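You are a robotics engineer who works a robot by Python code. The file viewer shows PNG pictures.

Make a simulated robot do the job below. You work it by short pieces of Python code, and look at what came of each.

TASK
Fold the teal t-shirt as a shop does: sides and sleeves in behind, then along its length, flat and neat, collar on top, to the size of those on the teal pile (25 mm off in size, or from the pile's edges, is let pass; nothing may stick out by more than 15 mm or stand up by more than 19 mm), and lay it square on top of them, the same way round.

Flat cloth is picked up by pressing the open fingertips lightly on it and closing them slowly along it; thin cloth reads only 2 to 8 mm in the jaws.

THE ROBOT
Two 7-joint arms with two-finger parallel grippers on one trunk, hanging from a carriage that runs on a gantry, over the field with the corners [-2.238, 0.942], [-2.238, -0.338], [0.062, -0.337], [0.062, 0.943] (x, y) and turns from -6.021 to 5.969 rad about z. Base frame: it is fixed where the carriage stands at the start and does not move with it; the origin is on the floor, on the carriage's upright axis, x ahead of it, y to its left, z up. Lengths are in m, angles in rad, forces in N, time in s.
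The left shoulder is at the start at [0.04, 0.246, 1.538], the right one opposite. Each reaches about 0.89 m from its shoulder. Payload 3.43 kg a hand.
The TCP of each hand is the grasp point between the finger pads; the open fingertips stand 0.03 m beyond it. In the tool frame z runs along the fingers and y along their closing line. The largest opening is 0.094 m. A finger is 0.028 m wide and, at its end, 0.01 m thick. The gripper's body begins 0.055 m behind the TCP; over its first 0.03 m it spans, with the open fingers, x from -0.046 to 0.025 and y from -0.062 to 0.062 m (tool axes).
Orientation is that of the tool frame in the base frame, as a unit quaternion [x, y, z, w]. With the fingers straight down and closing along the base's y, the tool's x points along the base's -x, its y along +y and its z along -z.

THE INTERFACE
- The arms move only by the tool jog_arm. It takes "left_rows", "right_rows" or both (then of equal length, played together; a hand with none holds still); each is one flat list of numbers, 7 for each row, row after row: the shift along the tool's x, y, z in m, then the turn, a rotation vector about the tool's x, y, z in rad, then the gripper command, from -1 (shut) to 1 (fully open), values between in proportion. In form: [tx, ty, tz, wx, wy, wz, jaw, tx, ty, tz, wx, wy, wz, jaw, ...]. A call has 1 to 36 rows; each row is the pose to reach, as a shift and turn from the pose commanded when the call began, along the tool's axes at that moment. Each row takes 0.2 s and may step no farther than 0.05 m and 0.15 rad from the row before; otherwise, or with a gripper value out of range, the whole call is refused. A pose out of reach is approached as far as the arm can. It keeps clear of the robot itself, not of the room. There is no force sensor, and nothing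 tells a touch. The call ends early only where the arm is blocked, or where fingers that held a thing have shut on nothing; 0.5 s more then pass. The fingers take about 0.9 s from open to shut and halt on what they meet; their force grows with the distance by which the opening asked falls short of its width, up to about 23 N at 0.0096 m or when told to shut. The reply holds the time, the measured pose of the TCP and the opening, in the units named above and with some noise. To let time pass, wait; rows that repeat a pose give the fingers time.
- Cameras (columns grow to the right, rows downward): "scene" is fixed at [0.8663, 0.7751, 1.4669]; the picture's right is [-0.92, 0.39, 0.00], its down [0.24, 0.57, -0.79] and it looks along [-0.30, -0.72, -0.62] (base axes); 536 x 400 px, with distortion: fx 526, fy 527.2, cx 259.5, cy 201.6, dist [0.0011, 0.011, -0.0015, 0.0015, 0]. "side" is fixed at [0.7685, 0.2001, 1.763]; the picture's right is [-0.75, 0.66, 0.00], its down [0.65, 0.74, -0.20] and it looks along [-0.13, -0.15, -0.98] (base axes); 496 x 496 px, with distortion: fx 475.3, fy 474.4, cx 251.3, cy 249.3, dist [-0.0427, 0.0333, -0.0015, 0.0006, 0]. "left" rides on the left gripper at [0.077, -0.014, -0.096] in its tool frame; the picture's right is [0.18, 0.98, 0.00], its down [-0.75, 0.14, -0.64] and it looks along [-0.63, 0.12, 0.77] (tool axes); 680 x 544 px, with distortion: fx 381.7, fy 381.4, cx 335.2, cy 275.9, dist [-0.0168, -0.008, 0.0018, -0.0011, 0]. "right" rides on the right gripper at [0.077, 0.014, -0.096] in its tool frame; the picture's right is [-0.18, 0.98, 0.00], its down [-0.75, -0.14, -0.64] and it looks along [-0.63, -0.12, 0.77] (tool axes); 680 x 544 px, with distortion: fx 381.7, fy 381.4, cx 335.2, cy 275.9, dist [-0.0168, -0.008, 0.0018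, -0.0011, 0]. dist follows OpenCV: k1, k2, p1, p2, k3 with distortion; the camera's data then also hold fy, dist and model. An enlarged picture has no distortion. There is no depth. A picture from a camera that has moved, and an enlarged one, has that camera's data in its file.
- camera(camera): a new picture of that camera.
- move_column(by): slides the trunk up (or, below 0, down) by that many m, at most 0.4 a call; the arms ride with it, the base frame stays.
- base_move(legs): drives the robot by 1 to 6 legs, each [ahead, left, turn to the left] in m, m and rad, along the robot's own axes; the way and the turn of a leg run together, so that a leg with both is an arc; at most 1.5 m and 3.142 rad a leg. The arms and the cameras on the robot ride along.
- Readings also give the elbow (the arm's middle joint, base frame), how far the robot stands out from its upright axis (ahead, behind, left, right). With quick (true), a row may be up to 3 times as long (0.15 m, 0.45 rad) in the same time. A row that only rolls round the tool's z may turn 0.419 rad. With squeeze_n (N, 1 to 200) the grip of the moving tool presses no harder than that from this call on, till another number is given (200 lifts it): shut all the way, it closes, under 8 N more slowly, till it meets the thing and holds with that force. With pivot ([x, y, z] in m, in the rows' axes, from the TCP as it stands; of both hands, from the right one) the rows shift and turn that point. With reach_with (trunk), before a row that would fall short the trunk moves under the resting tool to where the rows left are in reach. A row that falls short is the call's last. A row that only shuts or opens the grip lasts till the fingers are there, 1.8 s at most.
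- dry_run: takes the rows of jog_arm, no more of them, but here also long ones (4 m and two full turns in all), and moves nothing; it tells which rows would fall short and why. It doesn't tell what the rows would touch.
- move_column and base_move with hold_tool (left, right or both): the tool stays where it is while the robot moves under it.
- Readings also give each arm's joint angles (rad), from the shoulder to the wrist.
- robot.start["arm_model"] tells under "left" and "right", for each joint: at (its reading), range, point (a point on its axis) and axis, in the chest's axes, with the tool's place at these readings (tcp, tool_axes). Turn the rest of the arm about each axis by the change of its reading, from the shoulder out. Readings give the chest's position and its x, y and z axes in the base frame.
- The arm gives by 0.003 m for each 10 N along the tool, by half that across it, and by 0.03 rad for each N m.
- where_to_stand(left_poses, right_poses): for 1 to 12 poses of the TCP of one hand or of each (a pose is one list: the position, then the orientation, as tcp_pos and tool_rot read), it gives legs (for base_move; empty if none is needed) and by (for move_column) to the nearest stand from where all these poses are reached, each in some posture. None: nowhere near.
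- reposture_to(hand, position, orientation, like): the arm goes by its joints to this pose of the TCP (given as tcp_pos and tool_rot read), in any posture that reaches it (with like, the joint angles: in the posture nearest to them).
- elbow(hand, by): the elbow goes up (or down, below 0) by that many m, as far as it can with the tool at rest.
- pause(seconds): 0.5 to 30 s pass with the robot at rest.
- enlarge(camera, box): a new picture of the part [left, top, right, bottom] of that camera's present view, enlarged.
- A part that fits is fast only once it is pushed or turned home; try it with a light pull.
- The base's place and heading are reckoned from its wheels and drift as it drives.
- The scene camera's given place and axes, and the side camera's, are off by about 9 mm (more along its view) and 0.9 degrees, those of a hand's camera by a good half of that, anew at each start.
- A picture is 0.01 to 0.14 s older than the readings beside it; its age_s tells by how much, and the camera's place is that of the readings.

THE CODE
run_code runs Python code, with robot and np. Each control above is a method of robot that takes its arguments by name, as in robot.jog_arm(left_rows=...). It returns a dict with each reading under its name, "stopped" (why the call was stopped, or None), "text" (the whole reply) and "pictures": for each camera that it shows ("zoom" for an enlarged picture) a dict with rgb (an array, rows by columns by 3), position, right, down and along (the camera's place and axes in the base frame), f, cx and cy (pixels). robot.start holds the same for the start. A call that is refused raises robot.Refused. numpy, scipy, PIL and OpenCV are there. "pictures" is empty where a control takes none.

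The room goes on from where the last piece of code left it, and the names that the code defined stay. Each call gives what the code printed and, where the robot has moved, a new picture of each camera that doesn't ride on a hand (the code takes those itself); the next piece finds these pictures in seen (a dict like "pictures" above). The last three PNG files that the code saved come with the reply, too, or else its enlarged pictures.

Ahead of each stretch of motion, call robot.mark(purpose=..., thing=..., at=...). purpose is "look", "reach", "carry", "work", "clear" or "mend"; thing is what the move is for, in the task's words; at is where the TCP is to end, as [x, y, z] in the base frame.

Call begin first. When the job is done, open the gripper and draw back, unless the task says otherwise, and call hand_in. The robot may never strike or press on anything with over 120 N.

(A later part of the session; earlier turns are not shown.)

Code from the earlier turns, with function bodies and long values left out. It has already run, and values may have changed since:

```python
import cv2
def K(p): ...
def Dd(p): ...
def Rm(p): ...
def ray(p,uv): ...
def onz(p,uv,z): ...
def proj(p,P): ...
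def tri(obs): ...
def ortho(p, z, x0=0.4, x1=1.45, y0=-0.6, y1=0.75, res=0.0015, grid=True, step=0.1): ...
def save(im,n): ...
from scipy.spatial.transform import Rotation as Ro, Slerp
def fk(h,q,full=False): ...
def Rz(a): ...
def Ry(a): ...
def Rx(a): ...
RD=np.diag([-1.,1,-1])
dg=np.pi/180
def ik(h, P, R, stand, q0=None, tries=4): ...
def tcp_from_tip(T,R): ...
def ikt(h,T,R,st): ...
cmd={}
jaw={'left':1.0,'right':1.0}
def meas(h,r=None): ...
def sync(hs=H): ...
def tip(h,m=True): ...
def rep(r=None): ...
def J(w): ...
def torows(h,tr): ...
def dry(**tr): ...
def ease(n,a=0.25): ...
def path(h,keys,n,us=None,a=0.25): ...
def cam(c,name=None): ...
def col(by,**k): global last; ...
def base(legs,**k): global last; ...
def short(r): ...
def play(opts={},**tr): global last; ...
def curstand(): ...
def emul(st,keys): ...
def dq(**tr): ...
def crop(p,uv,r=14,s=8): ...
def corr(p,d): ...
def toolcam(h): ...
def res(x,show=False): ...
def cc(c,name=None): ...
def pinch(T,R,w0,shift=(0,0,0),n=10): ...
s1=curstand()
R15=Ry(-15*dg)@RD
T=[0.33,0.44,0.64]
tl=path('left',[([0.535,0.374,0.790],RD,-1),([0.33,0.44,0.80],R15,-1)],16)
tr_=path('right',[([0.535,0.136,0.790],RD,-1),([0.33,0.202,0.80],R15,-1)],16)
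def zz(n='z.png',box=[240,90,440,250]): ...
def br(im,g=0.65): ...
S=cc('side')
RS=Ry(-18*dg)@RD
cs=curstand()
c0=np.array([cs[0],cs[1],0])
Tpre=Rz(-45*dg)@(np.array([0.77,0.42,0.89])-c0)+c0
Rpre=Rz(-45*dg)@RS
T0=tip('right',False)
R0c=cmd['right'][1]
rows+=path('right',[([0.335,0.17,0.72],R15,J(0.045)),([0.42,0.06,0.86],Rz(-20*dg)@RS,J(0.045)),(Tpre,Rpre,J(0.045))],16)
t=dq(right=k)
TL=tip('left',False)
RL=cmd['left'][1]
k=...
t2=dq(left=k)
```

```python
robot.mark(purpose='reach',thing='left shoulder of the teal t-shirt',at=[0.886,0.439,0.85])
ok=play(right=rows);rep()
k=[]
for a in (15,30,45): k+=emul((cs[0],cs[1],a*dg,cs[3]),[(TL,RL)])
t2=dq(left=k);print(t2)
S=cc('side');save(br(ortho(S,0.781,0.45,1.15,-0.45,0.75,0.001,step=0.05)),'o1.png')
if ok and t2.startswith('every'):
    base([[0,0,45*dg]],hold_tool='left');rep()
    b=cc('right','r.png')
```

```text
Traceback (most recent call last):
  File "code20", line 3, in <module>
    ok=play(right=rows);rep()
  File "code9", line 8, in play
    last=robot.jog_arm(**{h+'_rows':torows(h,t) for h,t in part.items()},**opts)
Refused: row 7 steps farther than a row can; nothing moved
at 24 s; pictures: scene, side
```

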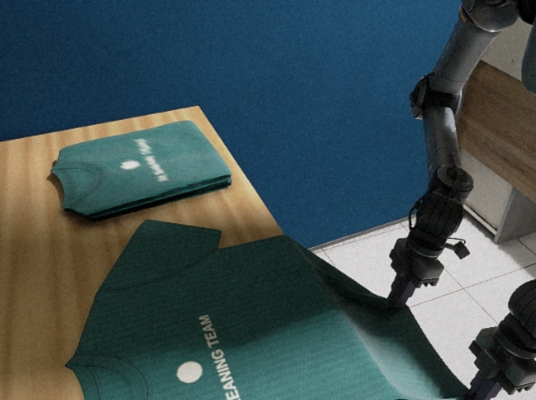

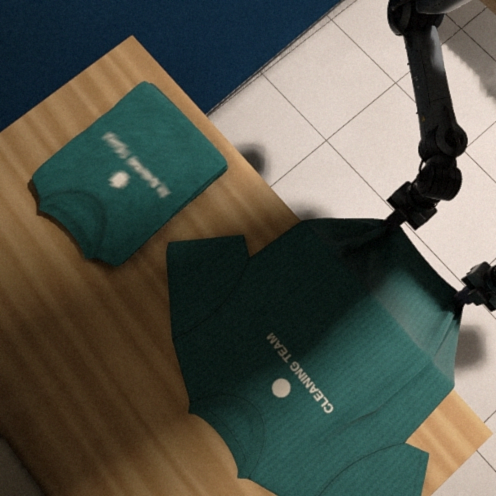

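```python
def steps(h,tr):
    P,R=cmd[h];a=b=0
    for T,R2,j in tr:
        P2=tcp_from_tip(T,R2);a=max(a,np.linalg.norm(P2-P));b=max(b,Ro.from_matrix(R2@R.T).magnitude());P,R=P2,R2
    return round(a,4),round(b,3)
rows=[(T0,R0c,J(0.045))]+path('right',[([0.335,0.17,0.72],R15,J(0.045)),([0.42,0.06,0.86],Rz(-20*dg)@RS,J(0.045)),(Tpre,Rpre,J(0.045))],19)
print(steps('right',rows))
robot.mark(purpose='reach',thing='left shoulder of the teal t-shirt',at=[0.886,0.439,0.85])
ok=play(right=rows);rep()
k=[]
for a in (15,30,45): k+=emul((cs[0],cs[1],a*dg,cs[3]),[(TL,RL)])
t2=dq(left=k);print(t2)
S=cc('side');save(br(ortho(S,0.781,0.45,1.15,-0.45,0.75,0.001,step=0.05)),'o1.png')
if ok and t2.startswith('every'):
    base([[0,0,45*dg]],hold_tool='left');rep()
    b=cc('right','r.png')
```

```text
(np.float64(0.0428), 0.069)
t 29.3 stopped None base [0.0546, 0.2901, 0.003] chest [0.0556, 0.2912, 1.2182] out [0.63, 0.16, 0.4, 0.45]
  left tip [0.3295 0.439  0.6384] err [-0.3  0.  -0.5] rot err [-0.     0.     0.002] w 0.0047 q [-0.45, 0.295, -0.606, 2.025, 0.597, -1.225, 0.072] el [-0.024, 0.619, 0.911]
  right tip [ 0.6515 -0.1216  0.8908] err [-0.6  1.1  0.8] rot err [ 0.005 -0.003  0.003] w 0.045 q [0.515, 0.347, -0.126, 1.564, 0.541, -1.871, 0.26] el [0.28, -0.067, 0.955]
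every row is in reach
base None
t 36.5 stopped None base [0.0521, 0.2903, 0.789] chest [0.0557, 0.2912, 1.2182] out [0.63, 0.09, 0.32, 0.45]
  left tip [0.3299 0.4386 0.6381] err [0. 0. 0.] rot err [0. 0. 0.] w 0.0047 q [-0.075, 0.031, -0.96, 1.651, 0.325, -1.302, -0.15] el [-0.085, 0.478, 0.878]
  right tip [0.7688 0.4203 0.8908] err [0. 0. 0.] rot err [0. 0. 0.] w 0.045 q [0.515, 0.347, -0.126, 1.566, 0.543, -1.871, 0.26] el [0.468, 0.196, 0.955]
at 37 s; pictures: scene, side, o1.png, r.png
```

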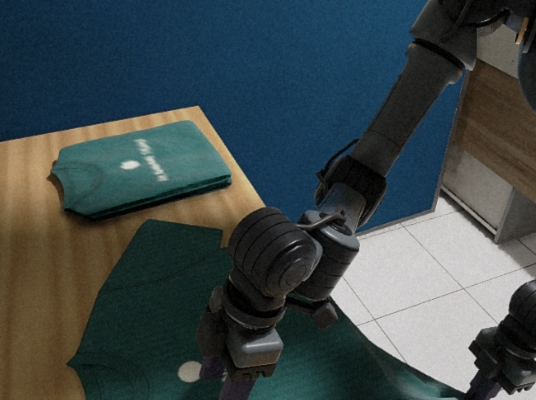

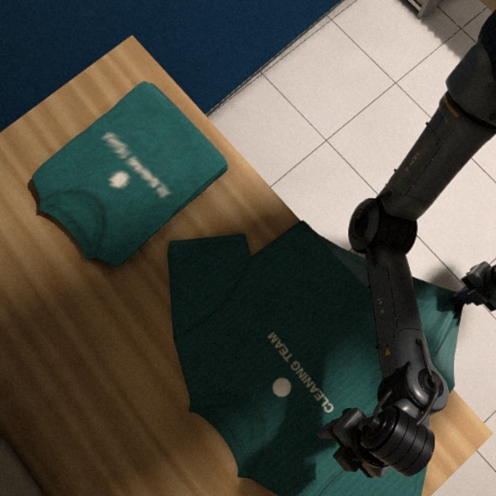

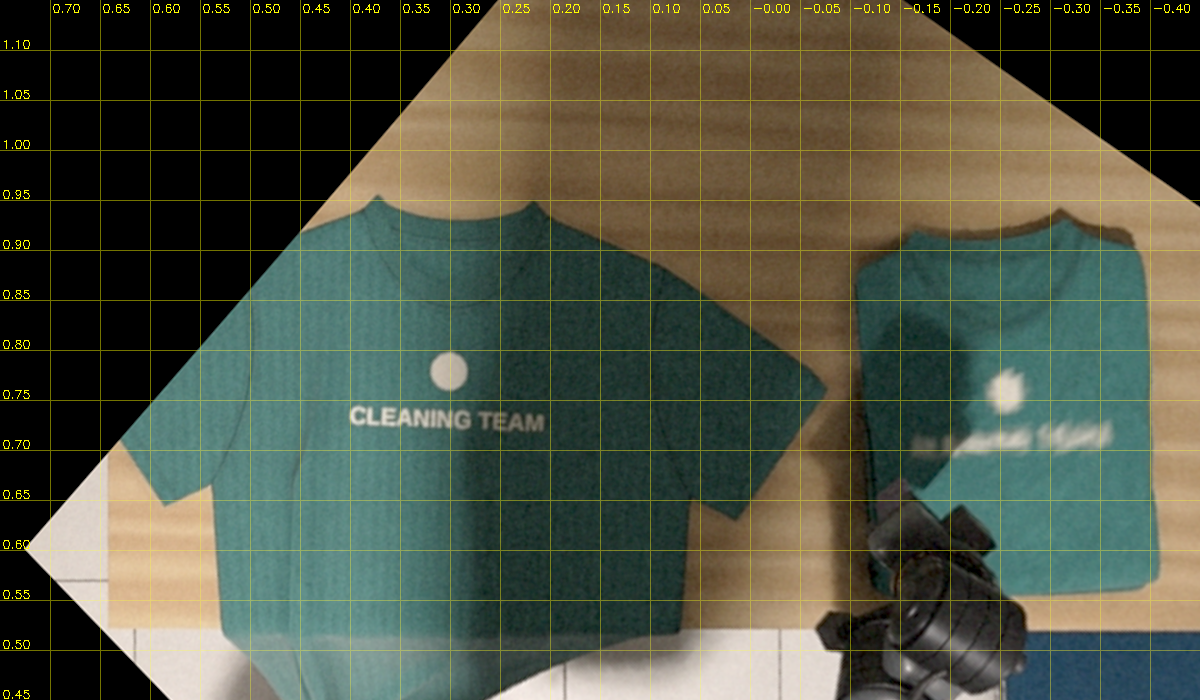

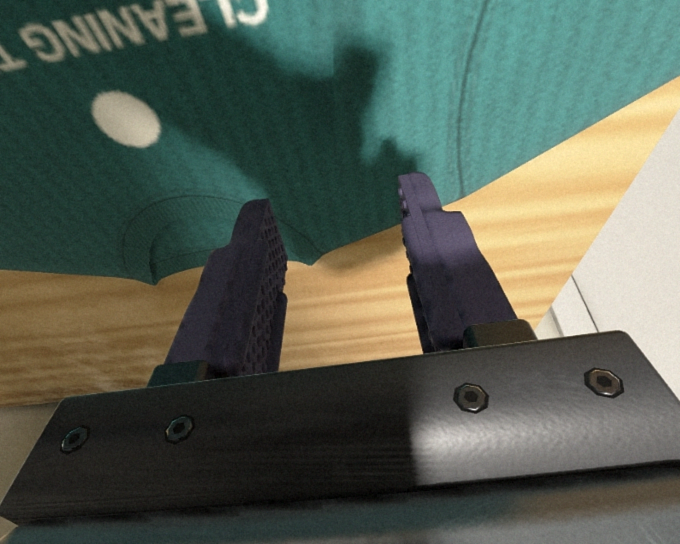

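```python
save(br(ortho(b,0.782,0.70,1.02,0.15,0.68,0.0005,step=0.02)),'o2.png')
print(onz(b,[(126,119),(156,285),(311,265),(460,201)],0.782).round(4))
print(onz(S,[(282,387.5),(191,413),(239,478)],0.782).round(4))
```

```text
[[0.7752 0.3013 0.782 ]
 [0.9438 0.219  0.782 ]
 [0.9491 0.3715 0.782 ]
 [0.8929 0.5026 0.782 ]]
[[0.779  0.303  0.782 ]
 [0.9481 0.2226 0.782 ]
 [0.9549 0.3769 0.782 ]]
at 37 s; pictures: o2.png
```

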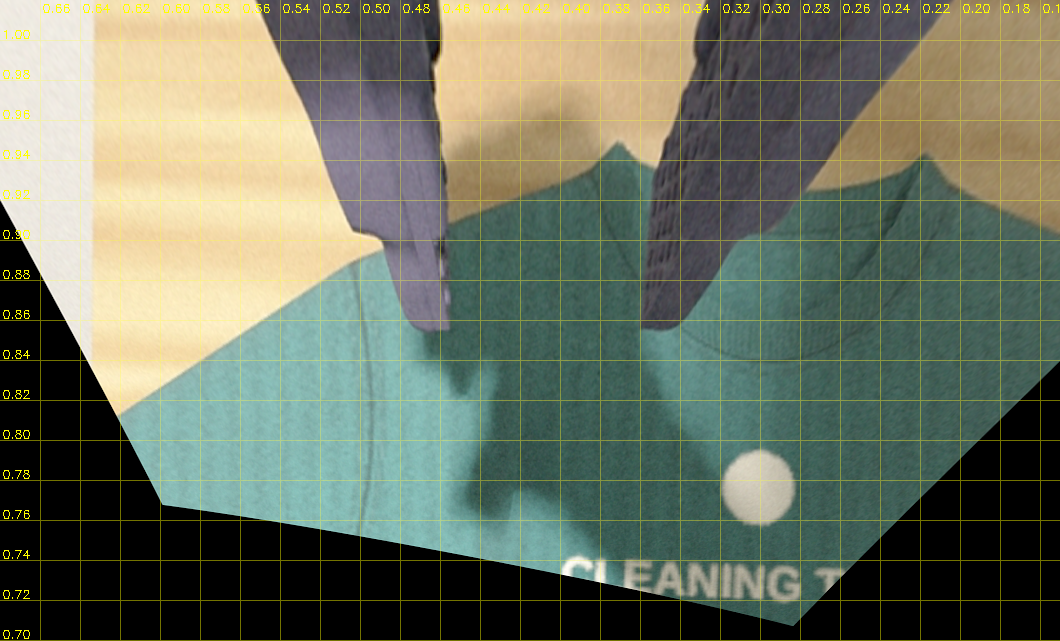

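```python
RS=Rz(-1.5*dg)@Ry(-18*dg)@RD
robot.mark(purpose='reach',thing='left shoulder of the teal t-shirt',at=[0.887,0.434,0.813])
rows=path('right',[([0.885,0.433,0.825],RS,J(0.05)),([0.896,0.434,0.789],RS,J(0.05))],9)
t=dq(right=rows);print(t,steps('right',rows))
if t.startswith('every'):
    play(right=rows);rep()
    b=cc('right','r.png')
```

```text
every row is in reach (np.float64(0.0276), 0.005)
t 39.1 stopped None base [0.0521, 0.2903, 0.789] chest [0.0557, 0.2911, 1.2182] out [0.73, 0.09, 0.32, 0.53]
  left tip [0.3299 0.4387 0.6381] err [0.  0.1 0. ] rot err [0. 0. 0.] w 0.0047 q [-0.075, 0.031, -0.96, 1.651, 0.325, -1.302, -0.15] el [-0.085, 0.478, 0.878]
  right tip [0.8952 0.4339 0.789 ] err [-0.7 -0.  -0. ] rot err [-0.002  0.001 -0.002] w 0.0511 q [0.862, 0.236, 0.099, 0.684, 0.351, -1.29, 0.229] el [0.507, 0.278, 1.028]
at 39 s; pictures: scene, side, r.png
```

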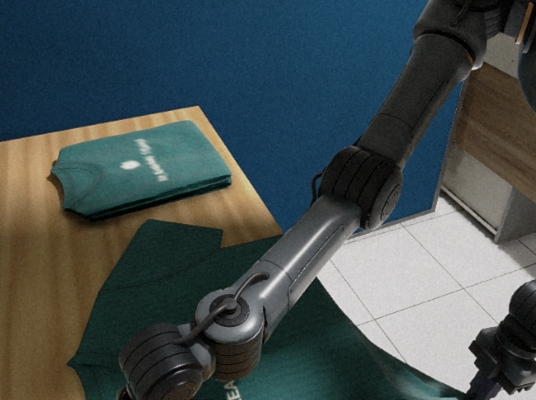

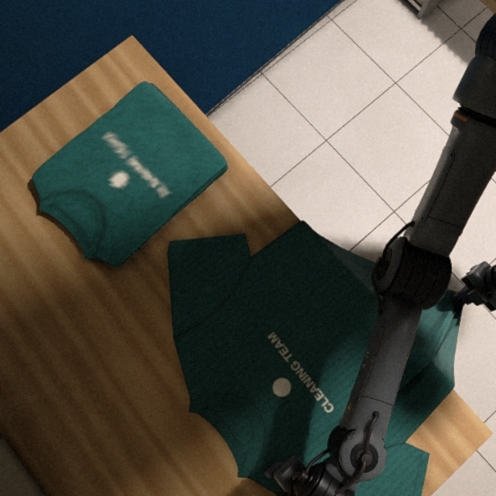

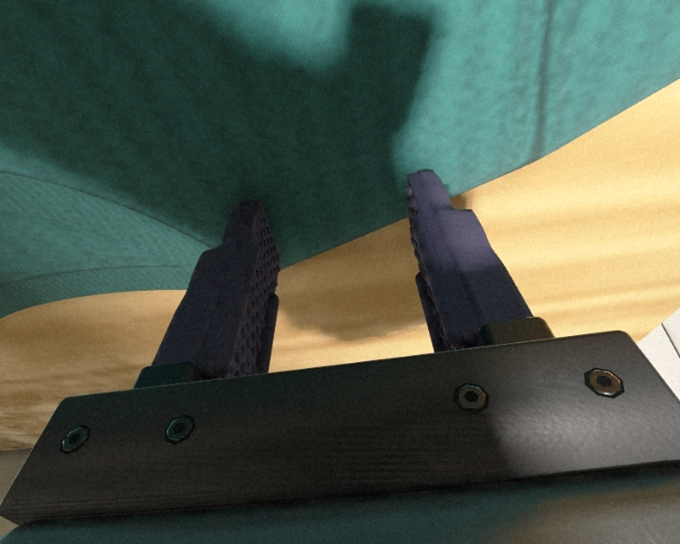

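```python
robot.mark(purpose='work',thing='pinch the left shoulder of the teal t-shirt',at=[0.886,0.434,0.812])
play(right=path('right',[([0.895,0.434,0.7835],RS,J(0.05))],2));rep()
e=(meas('right')[0]-cmd['right'][0])[2];print(e)
if e>0.001:
    play(right=pinch([0.895,0.434,0.7835+e-0.0023],RS,0.05)[1:]);rep()
    b=cc('right','r.png');zz()
```

```text
t 40.1 stopped None base [0.0521, 0.2903, 0.789] chest [0.056, 0.2912, 1.2182] out [0.73, 0.09, 0.32, 0.53]
  left tip [0.3304 0.4389 0.6381] err [0.5 0.2 0. ] rot err [ 0.002 -0.002  0.   ] w 0.0047 q [-0.075, 0.031, -0.96, 1.651, 0.325, -1.302, -0.15] el [-0.085, 0.478, 0.878]
  right tip [0.8955 0.4342 0.7855] err [0.6 0.3 2. ] rot err [-0.002  0.001 -0.002] w 0.05 q [0.864, 0.234, 0.103, 0.674, 0.347, -1.278, 0.23] el [0.507, 0.278, 1.028]
0.00196830451114538
t 49.7 stopped None base [0.0521, 0.2903, 0.789] chest [0.056, 0.2911, 1.2182] out [0.73, 0.09, 0.32, 0.52]
  left tip [0.3304 0.4387 0.6382] err [0.5 0.1 0.1] rot err [ 0.    -0.002  0.   ] w 0.0047 q [-0.075, 0.033, -0.96, 1.651, 0.325, -1.302, -0.15] el [-0.085, 0.478, 0.878]
  right tip [0.8955 0.4339 0.7856] err [ 0.4 -0.1  2.4] rot err [ 0.002 -0.003 -0.002] w 0.004 q [0.859, 0.234, 0.105, 0.684, 0.349, -1.278, 0.229] el [0.506, 0.278, 1.027]
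at 50 s; pictures: scene, side, r.png, z.png
```

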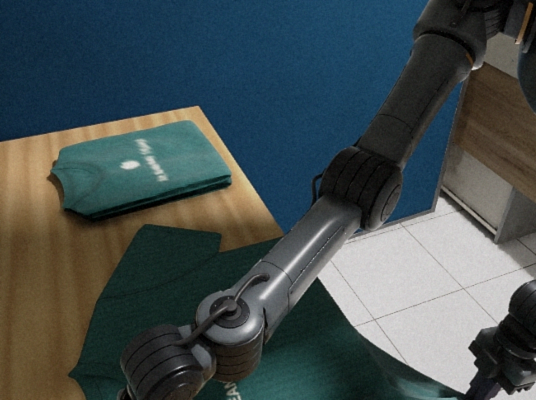

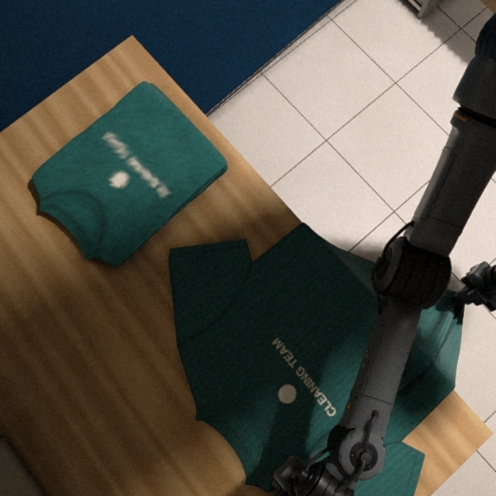

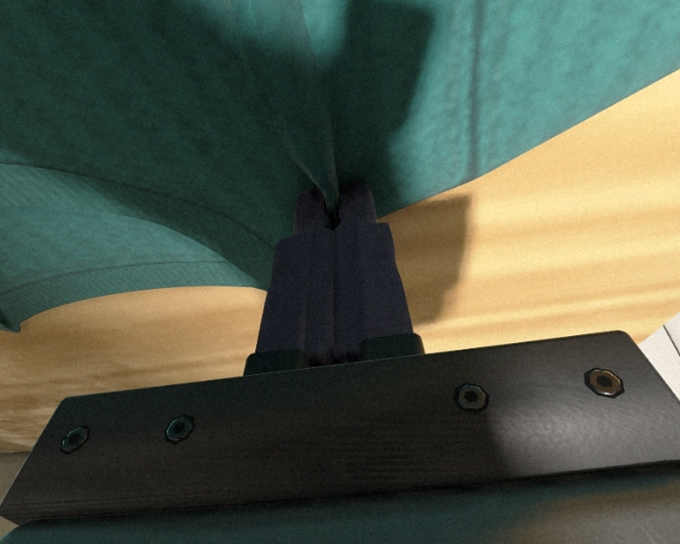

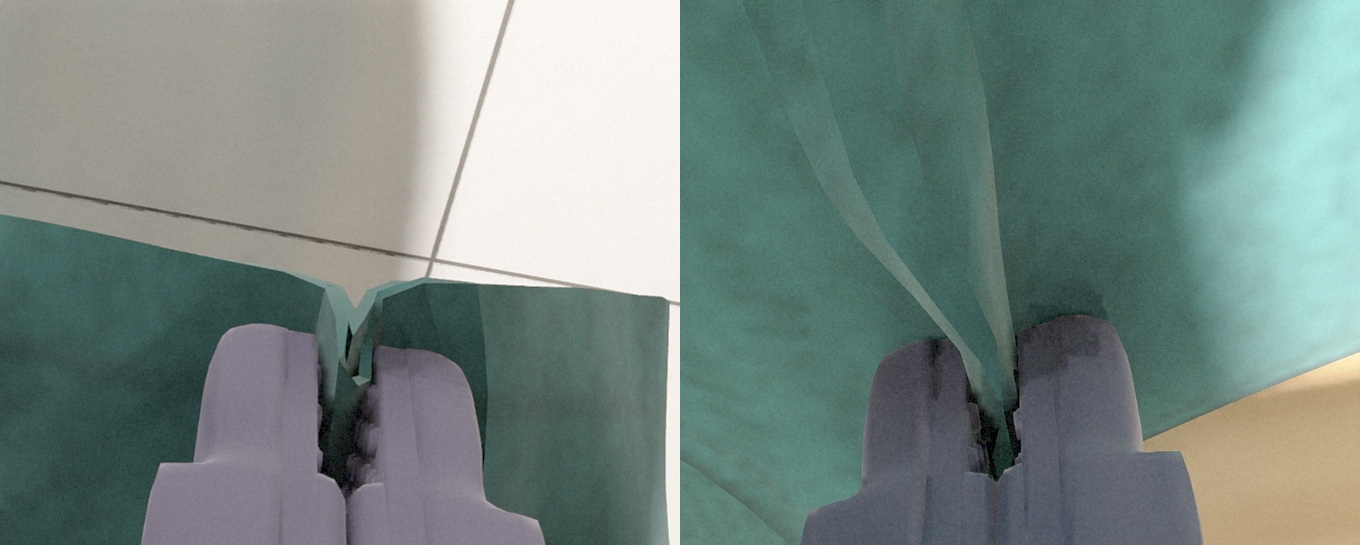

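```python
cs=curstand();Rb=Rz(cs[2]);cb=np.array([cs[0],cs[1],cs[3]])
def torob(T,R): return Rb.T@(T-cb),Rb.T@R
l0,Rl0=torob(tip('left'),meas('left')[1]);r0,Rr0=torob(tip('right'),meas('right')[1]);print(l0,r0)
def pairpath(l0,r0,l1,r1,Rl0,Rr0,Rl1,Rr1,n,bulge=(0,0,0),a=0.3):
    m0,m1=(l0+r0)/2,(l1+r1)/2;d0,d1=r0-l0,r1-l1
    sph=lambda d:np.array([np.linalg.norm(d),np.arctan2(d[1],d[0]),np.arcsin(d[2]/np.linalg.norm(d))])
    s0,s1_=sph(d0),sph(d1);sl=Slerp([0,1],Ro.from_matrix([Rl0,Rl1]));sr=Slerp([0,1],Ro.from_matrix([Rr0,Rr1]));Ls=[];Rs=[]
    for s in ease(n,a):
        s=min(s,1);m=m0+(m1-m0)*s+np.array(bulge)*4*s*(1-s);D,az,el=s0+(s1_-s0)*s;d=D*np.array([np.cos(az)*np.cos(el),np.sin(az)*np.cos(el),np.sin(el)])
        Ls.append((m-d/2,sl(s).as_matrix(),-1));Rs.append((m+d/2,sr(s).as_matrix(),-1))
    return Ls,Rs
def towld(tr):
    c=curstand();return [(Rz(c[2])@T+[c[0],c[1],c[3]],Rz(c[2])@R,j) for T,R,j in tr]
def RL_(ft): return Ry(-ft*dg)@Rz(-90*dg)@RD
def RR_(ft): return Ry(-ft*dg)@Rz(-90*dg)@Ry(-18*dg)@RD
for ft,zr,xr in ((35,-0.32,0.41),(45,-0.32,0.41),(35,-0.36,0.41)):
    Ls,Rs=pairpath(l0,r0,np.array([xr,0.325,zr]),np.array([xr,-0.295,zr]),Rl0,Rr0,RL_(ft),RR_(ft),20)
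    # then on to the lay, as seen from the chest
    Ls2=Ls+[(np.array([0.6,0.325,-0.33]),RL_(20),-1),(np.array([0.78,0.325,-0.32]),RL_(14),-1)]
    Rs2=Rs+[(np.array([0.6,-0.305,-0.33]),RR_(20),-1),(np.array([0.78,-0.305,-0.32]),RR_(14),-1)]
    print(ft,zr,xr,dq(left=towld(Ls2),right=towld(Rs2)))
```

```text
[ 0.29809556 -0.0907492  -0.58000661] [ 0.69279107 -0.49510748 -0.4326011 ]
35 -0.32 0.41 every row is in reach
45 -0.32 0.41 every row is in reach
35 -0.36 0.41 every row is in reach
at 50 s; pictures: scene, side
```

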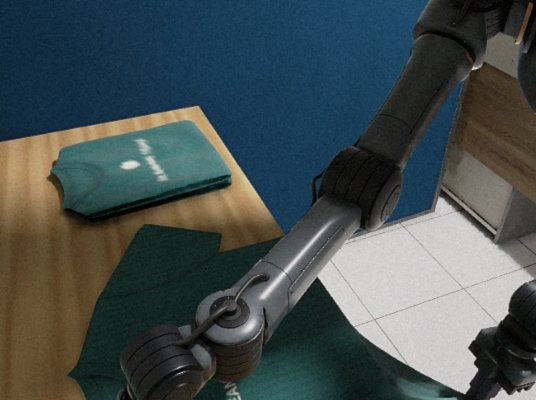

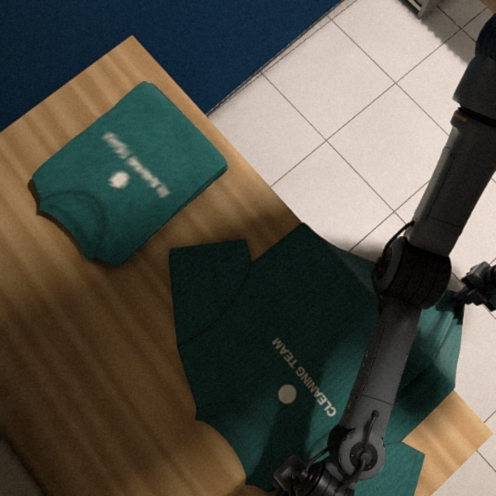

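```python
robot.mark(purpose='work',thing='lift the teal t-shirt by its left fold line',at=[0.886,0.434,1.204])
col(0.39);rep()
def hands(n='lr.png'):
    global a,b
    a=cc('left');b=cc('right');save(br(np.hstack([a['rgb'],b['rgb']]),0.8),n)
hands();zz()
```

```text
col None
t 55.0 stopped None base [0.0521, 0.2903, 0.789] chest [0.0556, 0.2912, 1.6083] out [0.73, 0.09, 0.32, 0.52]
  left tip [0.3298 0.4384 1.0279] err [0. 0. 0.] rot err [0. 0. 0.] w 0.0047 q [-0.075, 0.031, -0.96, 1.649, 0.326, -1.302, -0.152] el [-0.085, 0.478, 1.269]
  right tip [0.8942 0.4337 1.1722] err [0. 0. 0.] rot err [0. 0. 0.] w 0.0036 q [0.859, 0.232, 0.108, 0.674, 0.349, -1.271, 0.227] el [0.506, 0.278, 1.4169]
at 56 s; pictures: scene, side, lr.png, z.png
```

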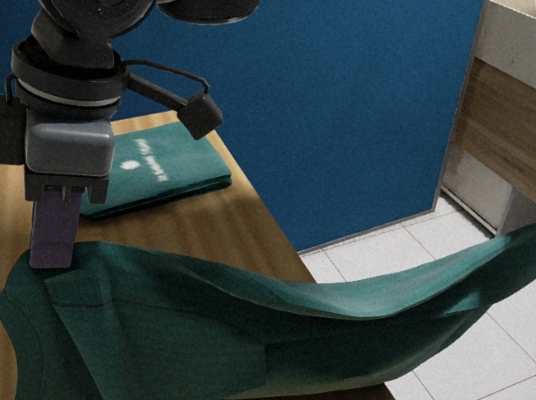

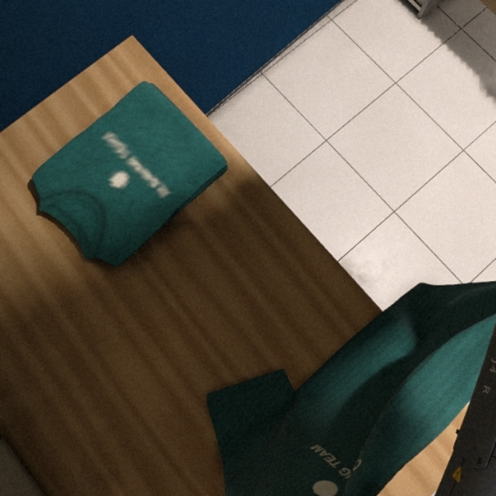

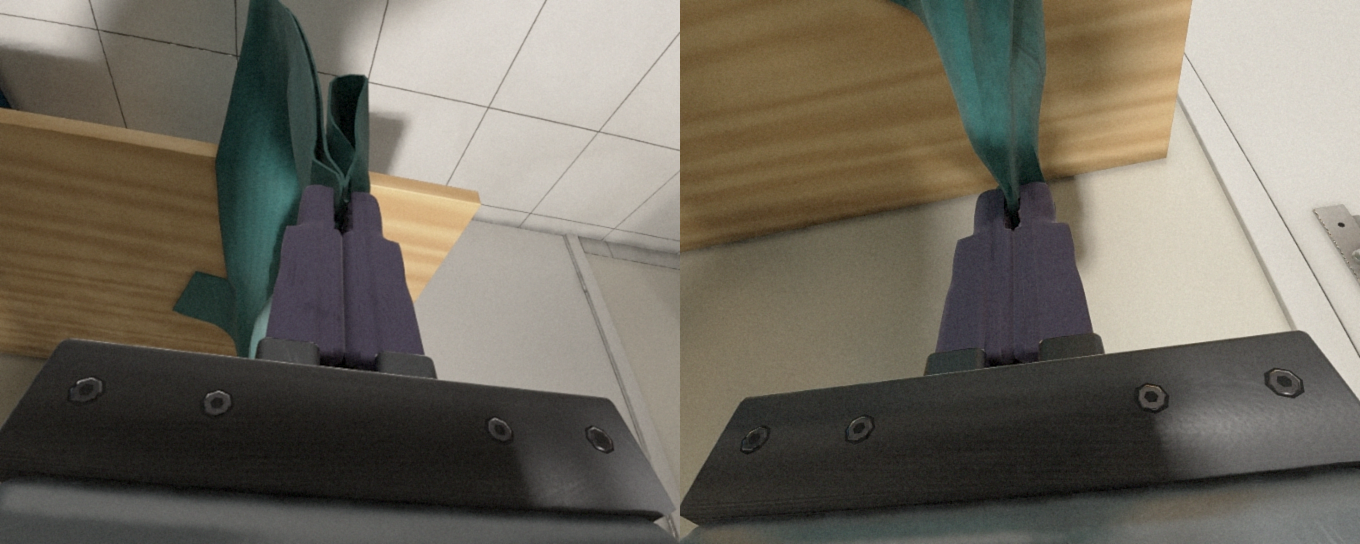

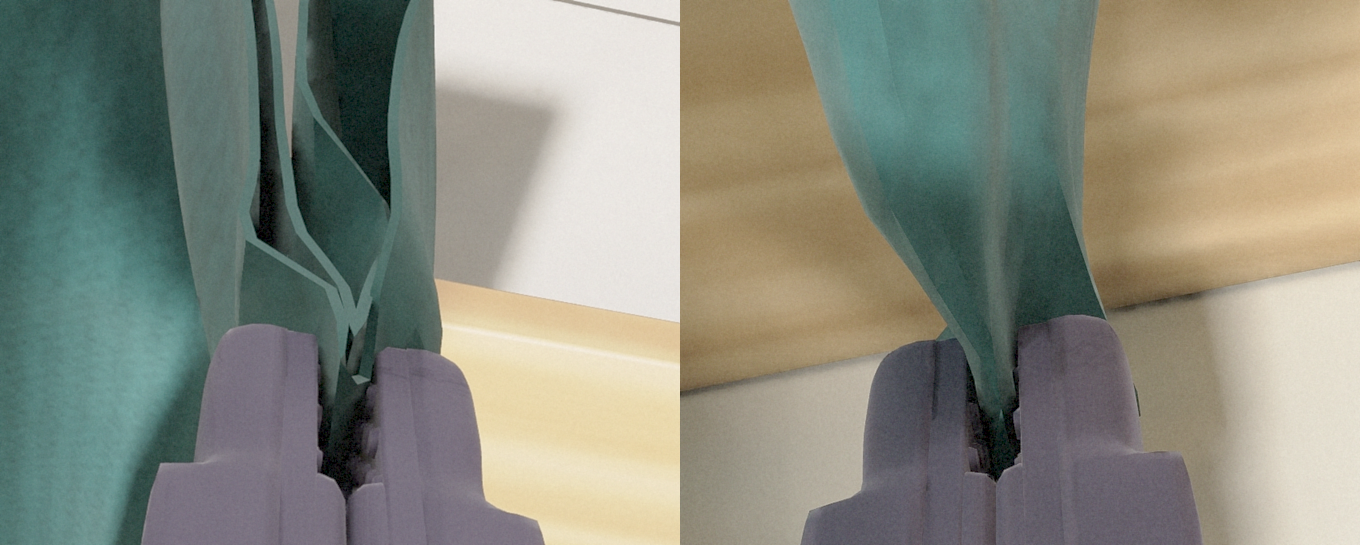

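```python
cs=curstand();Rb=Rz(cs[2]);cb=np.array([cs[0],cs[1],cs[3]])
l0,Rl0=torob(tip('left'),meas('left')[1]);r0,Rr0=torob(tip('right'),meas('right')[1])
Ls,Rs=pairpath(l0,r0,np.array([0.41,0.322,-0.31]),np.array([0.41,-0.300,-0.31]),Rl0,Rr0,RL_(35),RR_(35),22)
Ls,Rs=towld(Ls),towld(Rs)
t=dq(left=Ls,right=Rs);print(t,steps('left',Ls),steps('right',Rs))
if t.startswith('every'):
    robot.mark(purpose='work',thing='turn the hanging teal t-shirt along the table edge',at=[0.45,0.0,1.32])
    ok=play(left=Ls,right=Rs);rep()
    if ok:
        base([[0,0,-cs[2]]]);rep()
    hands()
```

```text
every row is in reach (np.float64(0.032), 0.058) (np.float64(0.0256), 0.059)
t 60.4 stopped None base [0.0521, 0.2903, 0.789] chest [0.0556, 0.2911, 1.6081] out [0.42, 0.09, 0.43, 0.6]
  left tip [0.1156 0.8087 1.298 ] err [-0.3 -0.3 -0.3] rot err [-0.004 -0.003  0.004] w 0.0043 q [-0.155, -0.182, 0.251, 2.484, 0.325, -1.71, -2.187] el [-0.068, 0.44, 1.273]
  right tip [0.5578 0.37   1.2991] err [ 0.4 -0.7  0.8] rot err [-0.004  0.002  0.001] w 0.0036 q [0.251, 1.025, -0.88, 2.475, 0.693, -1.77, 2.051] el [0.502, -0.003, 1.423]
base None
t 63.0 stopped None base [0.0542, 0.2897, -0.006] chest [0.0557, 0.2912, 1.6081] out [0.42, 0.09, 0.43, 0.6]
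  left tip [0.4663 0.6118 1.2983] err [0. 0. 0.] rot err [0. 0. 0.] w 0.0043 q [-0.155, -0.187, 0.253, 2.485, 0.326, -1.709, -2.199] el [0.076, 0.482, 1.273]
  right tip [ 0.4647 -0.011   1.2991] err [0. 0. 0.] rot err [0. 0. 0.] w 0.0036 q [0.251, 1.026, -0.88, 2.473, 0.693, -1.768, 2.051] el [0.16, -0.233, 1.423]
at 63 s; pictures: scene, side, lr.png
```

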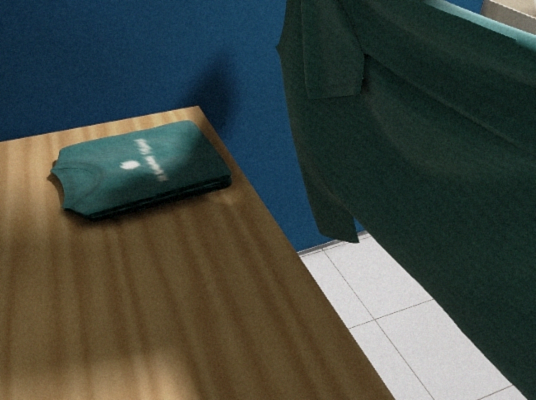

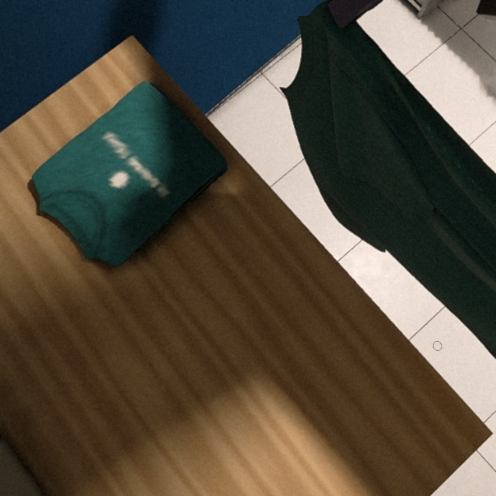

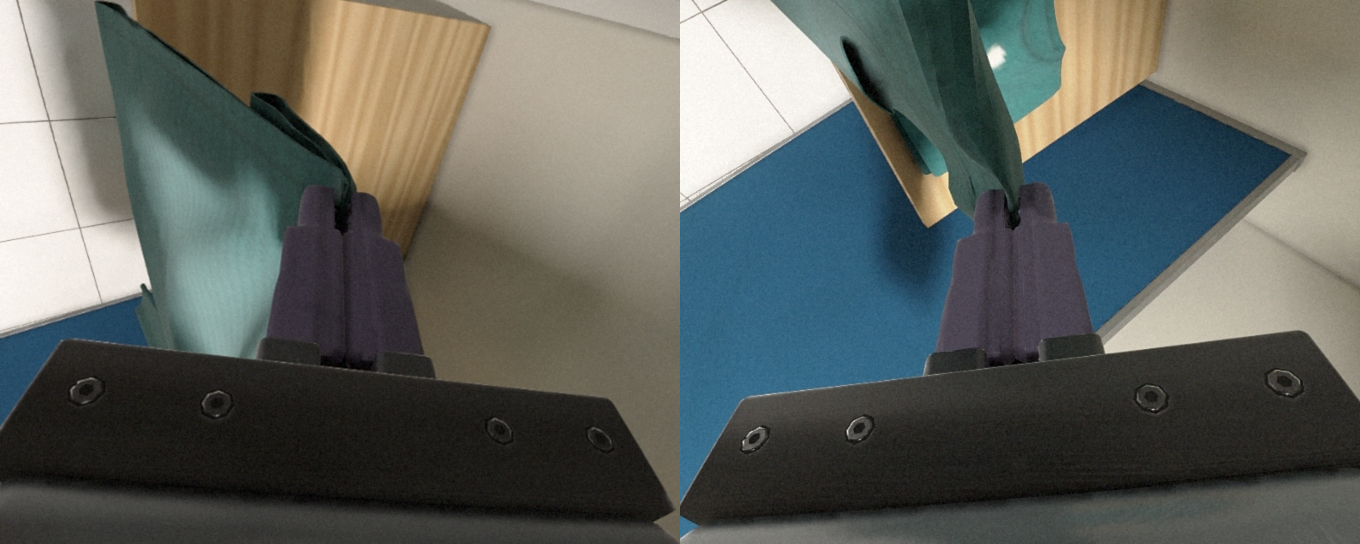

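```python
robot.mark(purpose='work',thing='fold the left side of the teal t-shirt behind',at=[0.45,0.0,0.92])
col(-0.40);rep();hands()
C=cc('scene');save(br(cv2.resize(C['rgb'],None,fx=2,fy=2,interpolation=cv2.INTER_CUBIC),0.55),'c.png')
S=cc('side');save(br(cv2.resize(S['rgb'],None,fx=2,fy=2,interpolation=cv2.INTER_CUBIC),0.55),'s.png')
```

```text
col None
t 68.9 stopped None base [0.0542, 0.2896, -0.006] chest [0.0557, 0.291, 1.208] out [0.42, 0.09, 0.43, 0.6]
  left tip [0.4663 0.6118 0.8986] err [0. 0. 0.] rot err [0. 0. 0.] w 0.0043 q [-0.154, -0.185, 0.253, 2.485, 0.328, -1.71, -2.201] el [0.076, 0.483, 0.873]
  right tip [ 0.4642 -0.0116  0.8998] err [0. 0. 0.] rot err [0. 0. 0.] w 0.0036 q [0.248, 1.026, -0.876, 2.477, 0.693, -1.77, 2.049] el [0.159, -0.233, 1.023]
at 70 s; pictures: scene, side, lr.png, c.png, s.png
```

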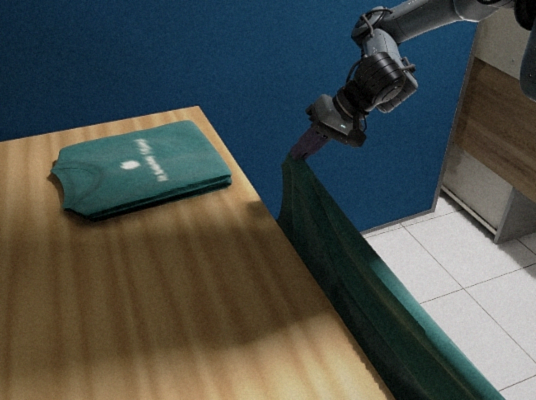

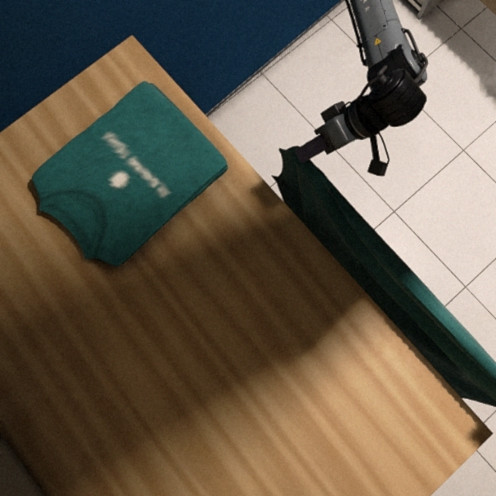

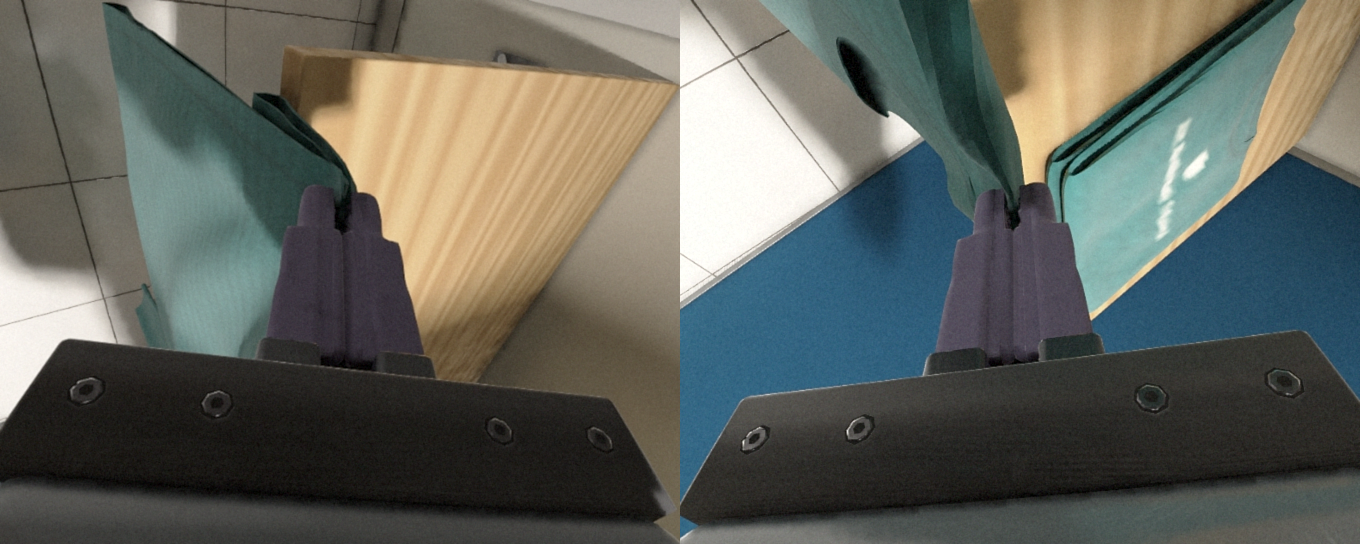

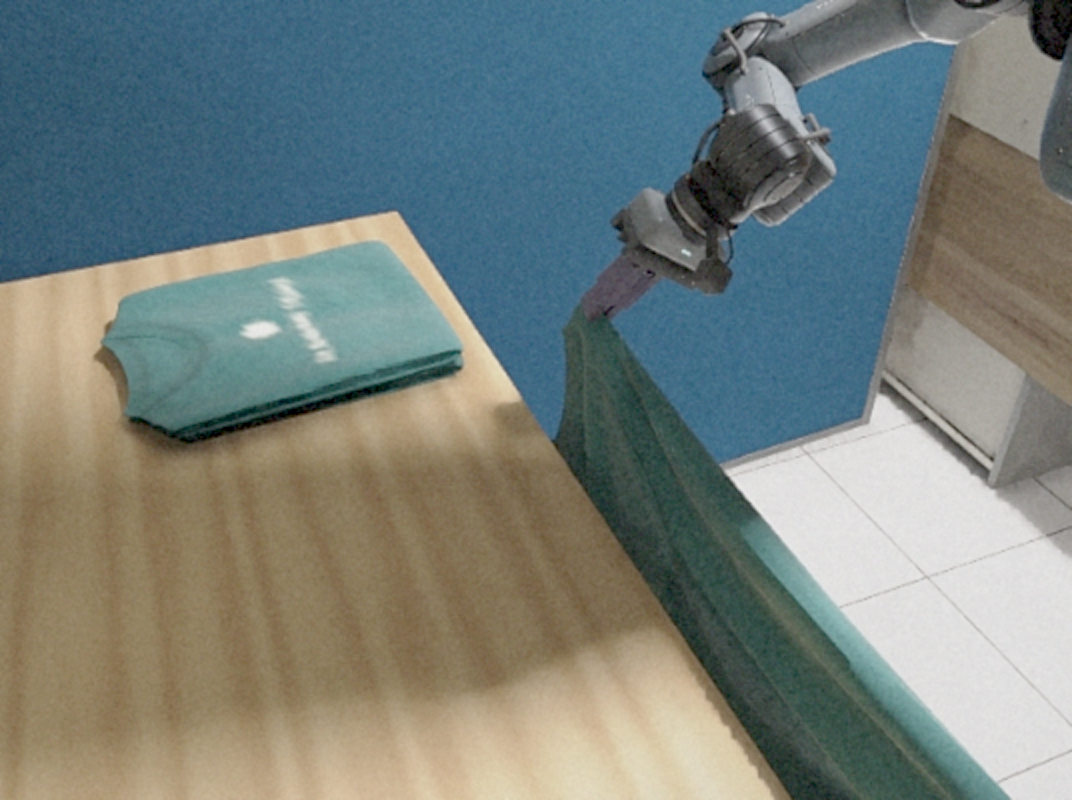

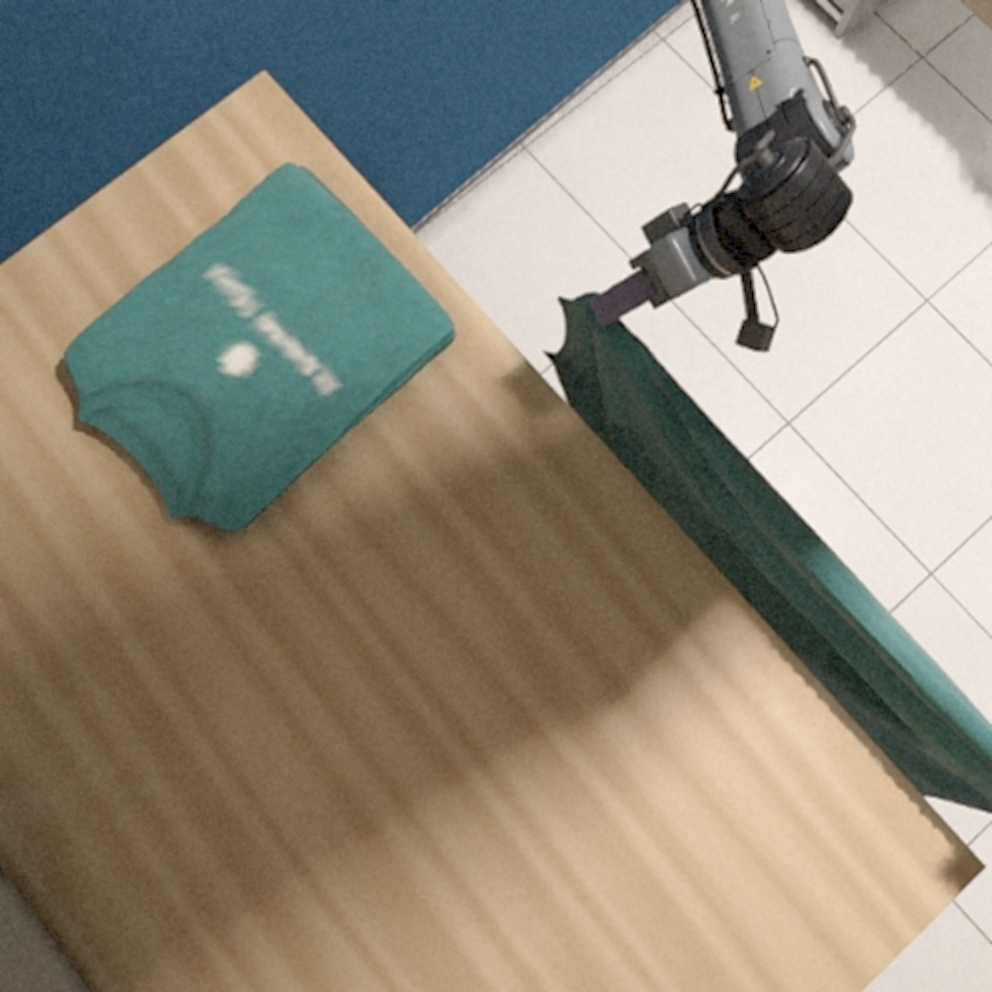

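```python
def vplane(p,x,y0=-0.15,y1=0.7,z0=0.55,z1=1.0,res=0.001):
    zs_=np.arange(z1,z0,-res);ys=np.arange(y0,y1,res);Z,Y=np.meshgrid(zs_,ys,indexing='ij')
    uv=proj(p,np.c_[np.full(Z.size,x),Y.ravel(),Z.ravel()]).astype(np.float32)
    im=br(cv2.remap(np.ascontiguousarray(p['rgb']),uv[:,0].reshape(Z.shape),uv[:,1].reshape(Z.shape),cv2.INTER_CUBIC),0.55)
    for z in np.arange(z0,z1,0.05):
        r=int((z1-z)/res);cv2.line(im,(0,r),(im.shape[1],r),(255,255,0),1);cv2.putText(im,'%.2f'%z,(2,r-2),0,0.4,(255,255,0),1)
    for y in np.arange(-0.1,y1,0.1): cv2.putText(im,'%.1f'%y,(int((y-y0)/res),12),0,0.4,(255,255,0),1)
    return im
save(np.vstack([vplane(C,0.465),vplane(S,0.465)]),'v.png')
z=robot.enlarge(camera='scene',box=[250,130,536,400])['pictures']['zoom'];save(br(cv2.resize(z['rgb'],None,fx=2,fy=2),0.5),'c.png')
z=robot.enlarge(camera='side',box=[260,130,496,420])['pictures']['zoom'];save(br(cv2.resize(z['rgb'],None,fx=2,fy=2),0.5),'s.png')
```

```text
at 70 s; pictures: v.png, c.png, s.png
```

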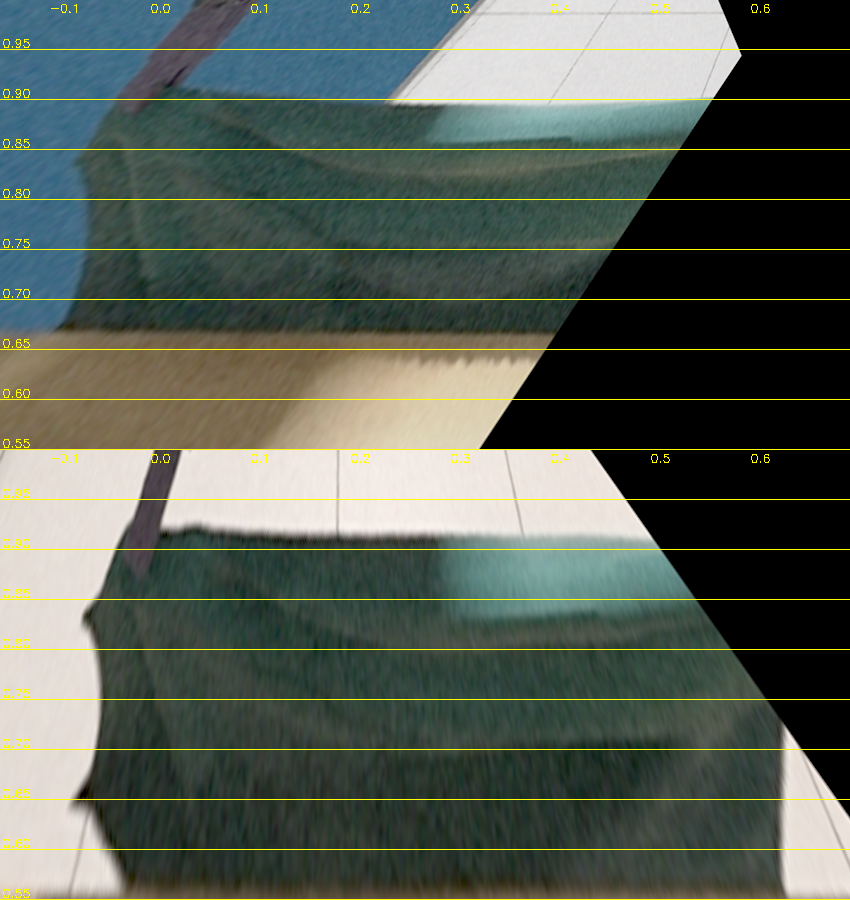

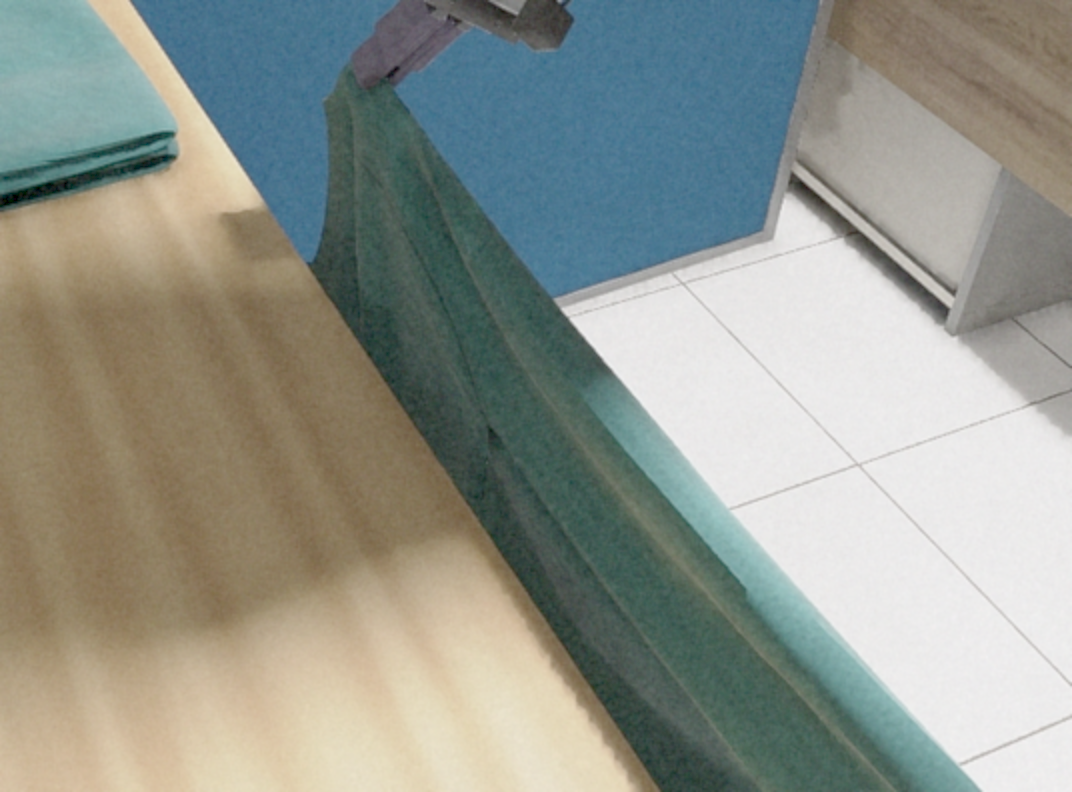

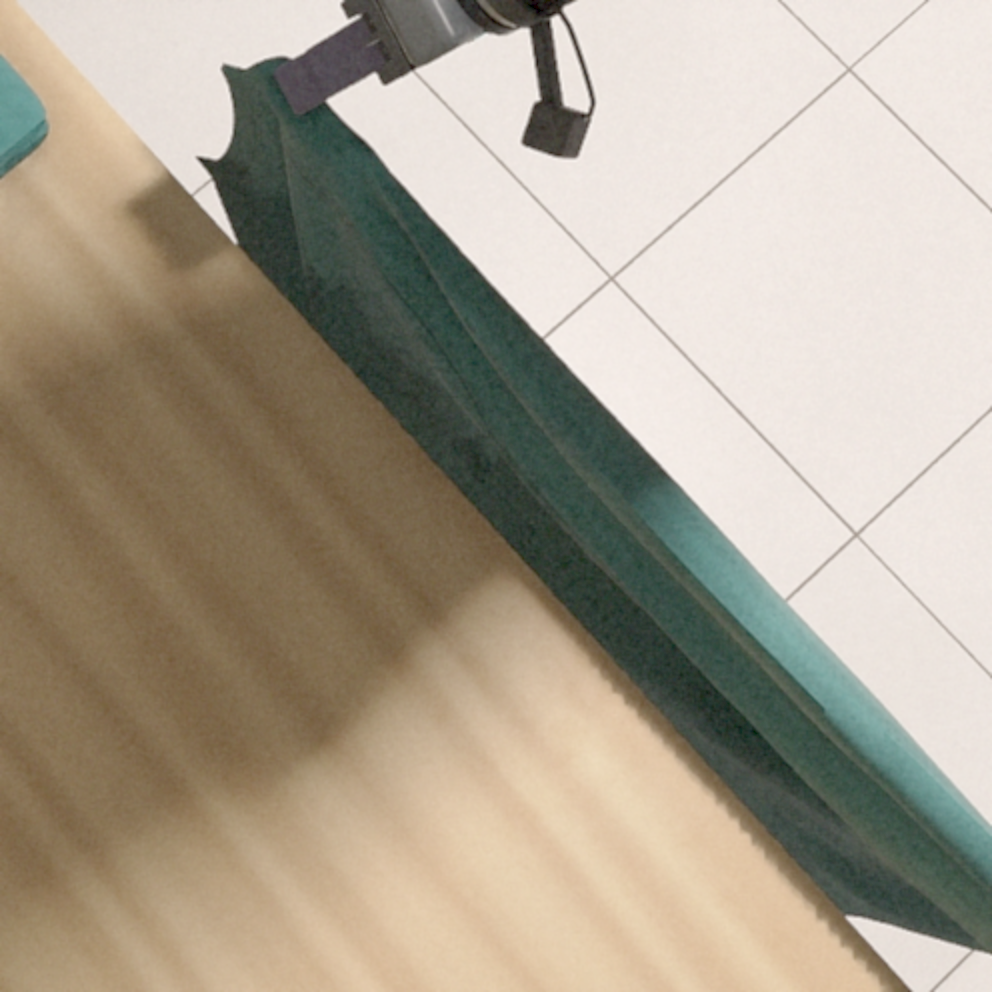

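```python
robot.mark(purpose='work',thing='fold the left side of the teal t-shirt behind',at=[0.823,-0.012,0.825])
col(-0.075);rep()
Ls=path('left',[([0.54,0.614,0.826],RL_(30),-1),([0.74,0.614,0.815],RL_(18),-1),([0.83,0.614,0.795],RL_(15),-1)],26)
Rs=path('right',[([0.54,-0.021,0.828],RR_(30),-1),([0.74,-0.022,0.818],RR_(18),-1),([0.83,-0.022,0.798],RR_(15),-1)],26)
t=dq(left=Ls,right=Rs);print(t,steps('left',Ls),steps('right',Rs))
print(dq(left=Ls+[([0.855,0.614,0.80],RL_(24),-1)],right=Rs+[([0.855,-0.022,0.803],RR_(24),-1)]))
if t.startswith('every'):
    play(left=Ls,right=Rs);rep();hands()
    S=cc('side');save(br(ortho(S,0.785,0.40,1.0,-0.45,0.75,0.001,step=0.05)),'o1.png')
```

```text
col None
t 71.1 stopped None base [0.0542, 0.2897, -0.006] chest [0.0559, 0.2911, 1.1333] out [0.42, 0.09, 0.43, 0.6]
  left tip [0.4669 0.6116 0.8236] err [0. 0. 0.] rot err [0. 0. 0.] w 0.0043 q [-0.154, -0.185, 0.253, 2.485, 0.326, -1.709, -2.199] el [0.076, 0.482, 0.798]
  right tip [ 0.4655 -0.0111  0.8246] err [0. 0. 0.] rot err [0. 0. 0.] w 0.0036 q [0.251, 1.025, -0.88, 2.473, 0.693, -1.768, 2.049] el [0.16, -0.233, 0.948]
every row is in reach (np.float64(0.0184), 0.021) (np.float64(0.0185), 0.02)
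every row is in reach
t 77.1 stopped None base [0.0542, 0.2897, -0.006] chest [0.0554, 0.2911, 1.1333] out [0.8, 0.09, 0.43, 0.32]
  left tip [0.8289 0.6137 0.7946] err [-1.1 -0.4 -0.4] rot err [ 0.003 -0.002 -0.002] w 0.0043 q [1.103, 0.084, 0.093, 0.55, 0.106, -1.391, -1.794] el [0.413, 0.566, 1.009]
  right tip [ 0.8285 -0.021   0.7969] err [-1.5  0.8 -1.1] rot err [0.005 0.    0.   ] w 0.0036 q [1.161, 0.01, -0.276, 0.415, 0.351, -1.328, 1.386] el [0.417, 0.0471, 1.026]
at 78 s; pictures: scene, side, lr.png, o1.png
```

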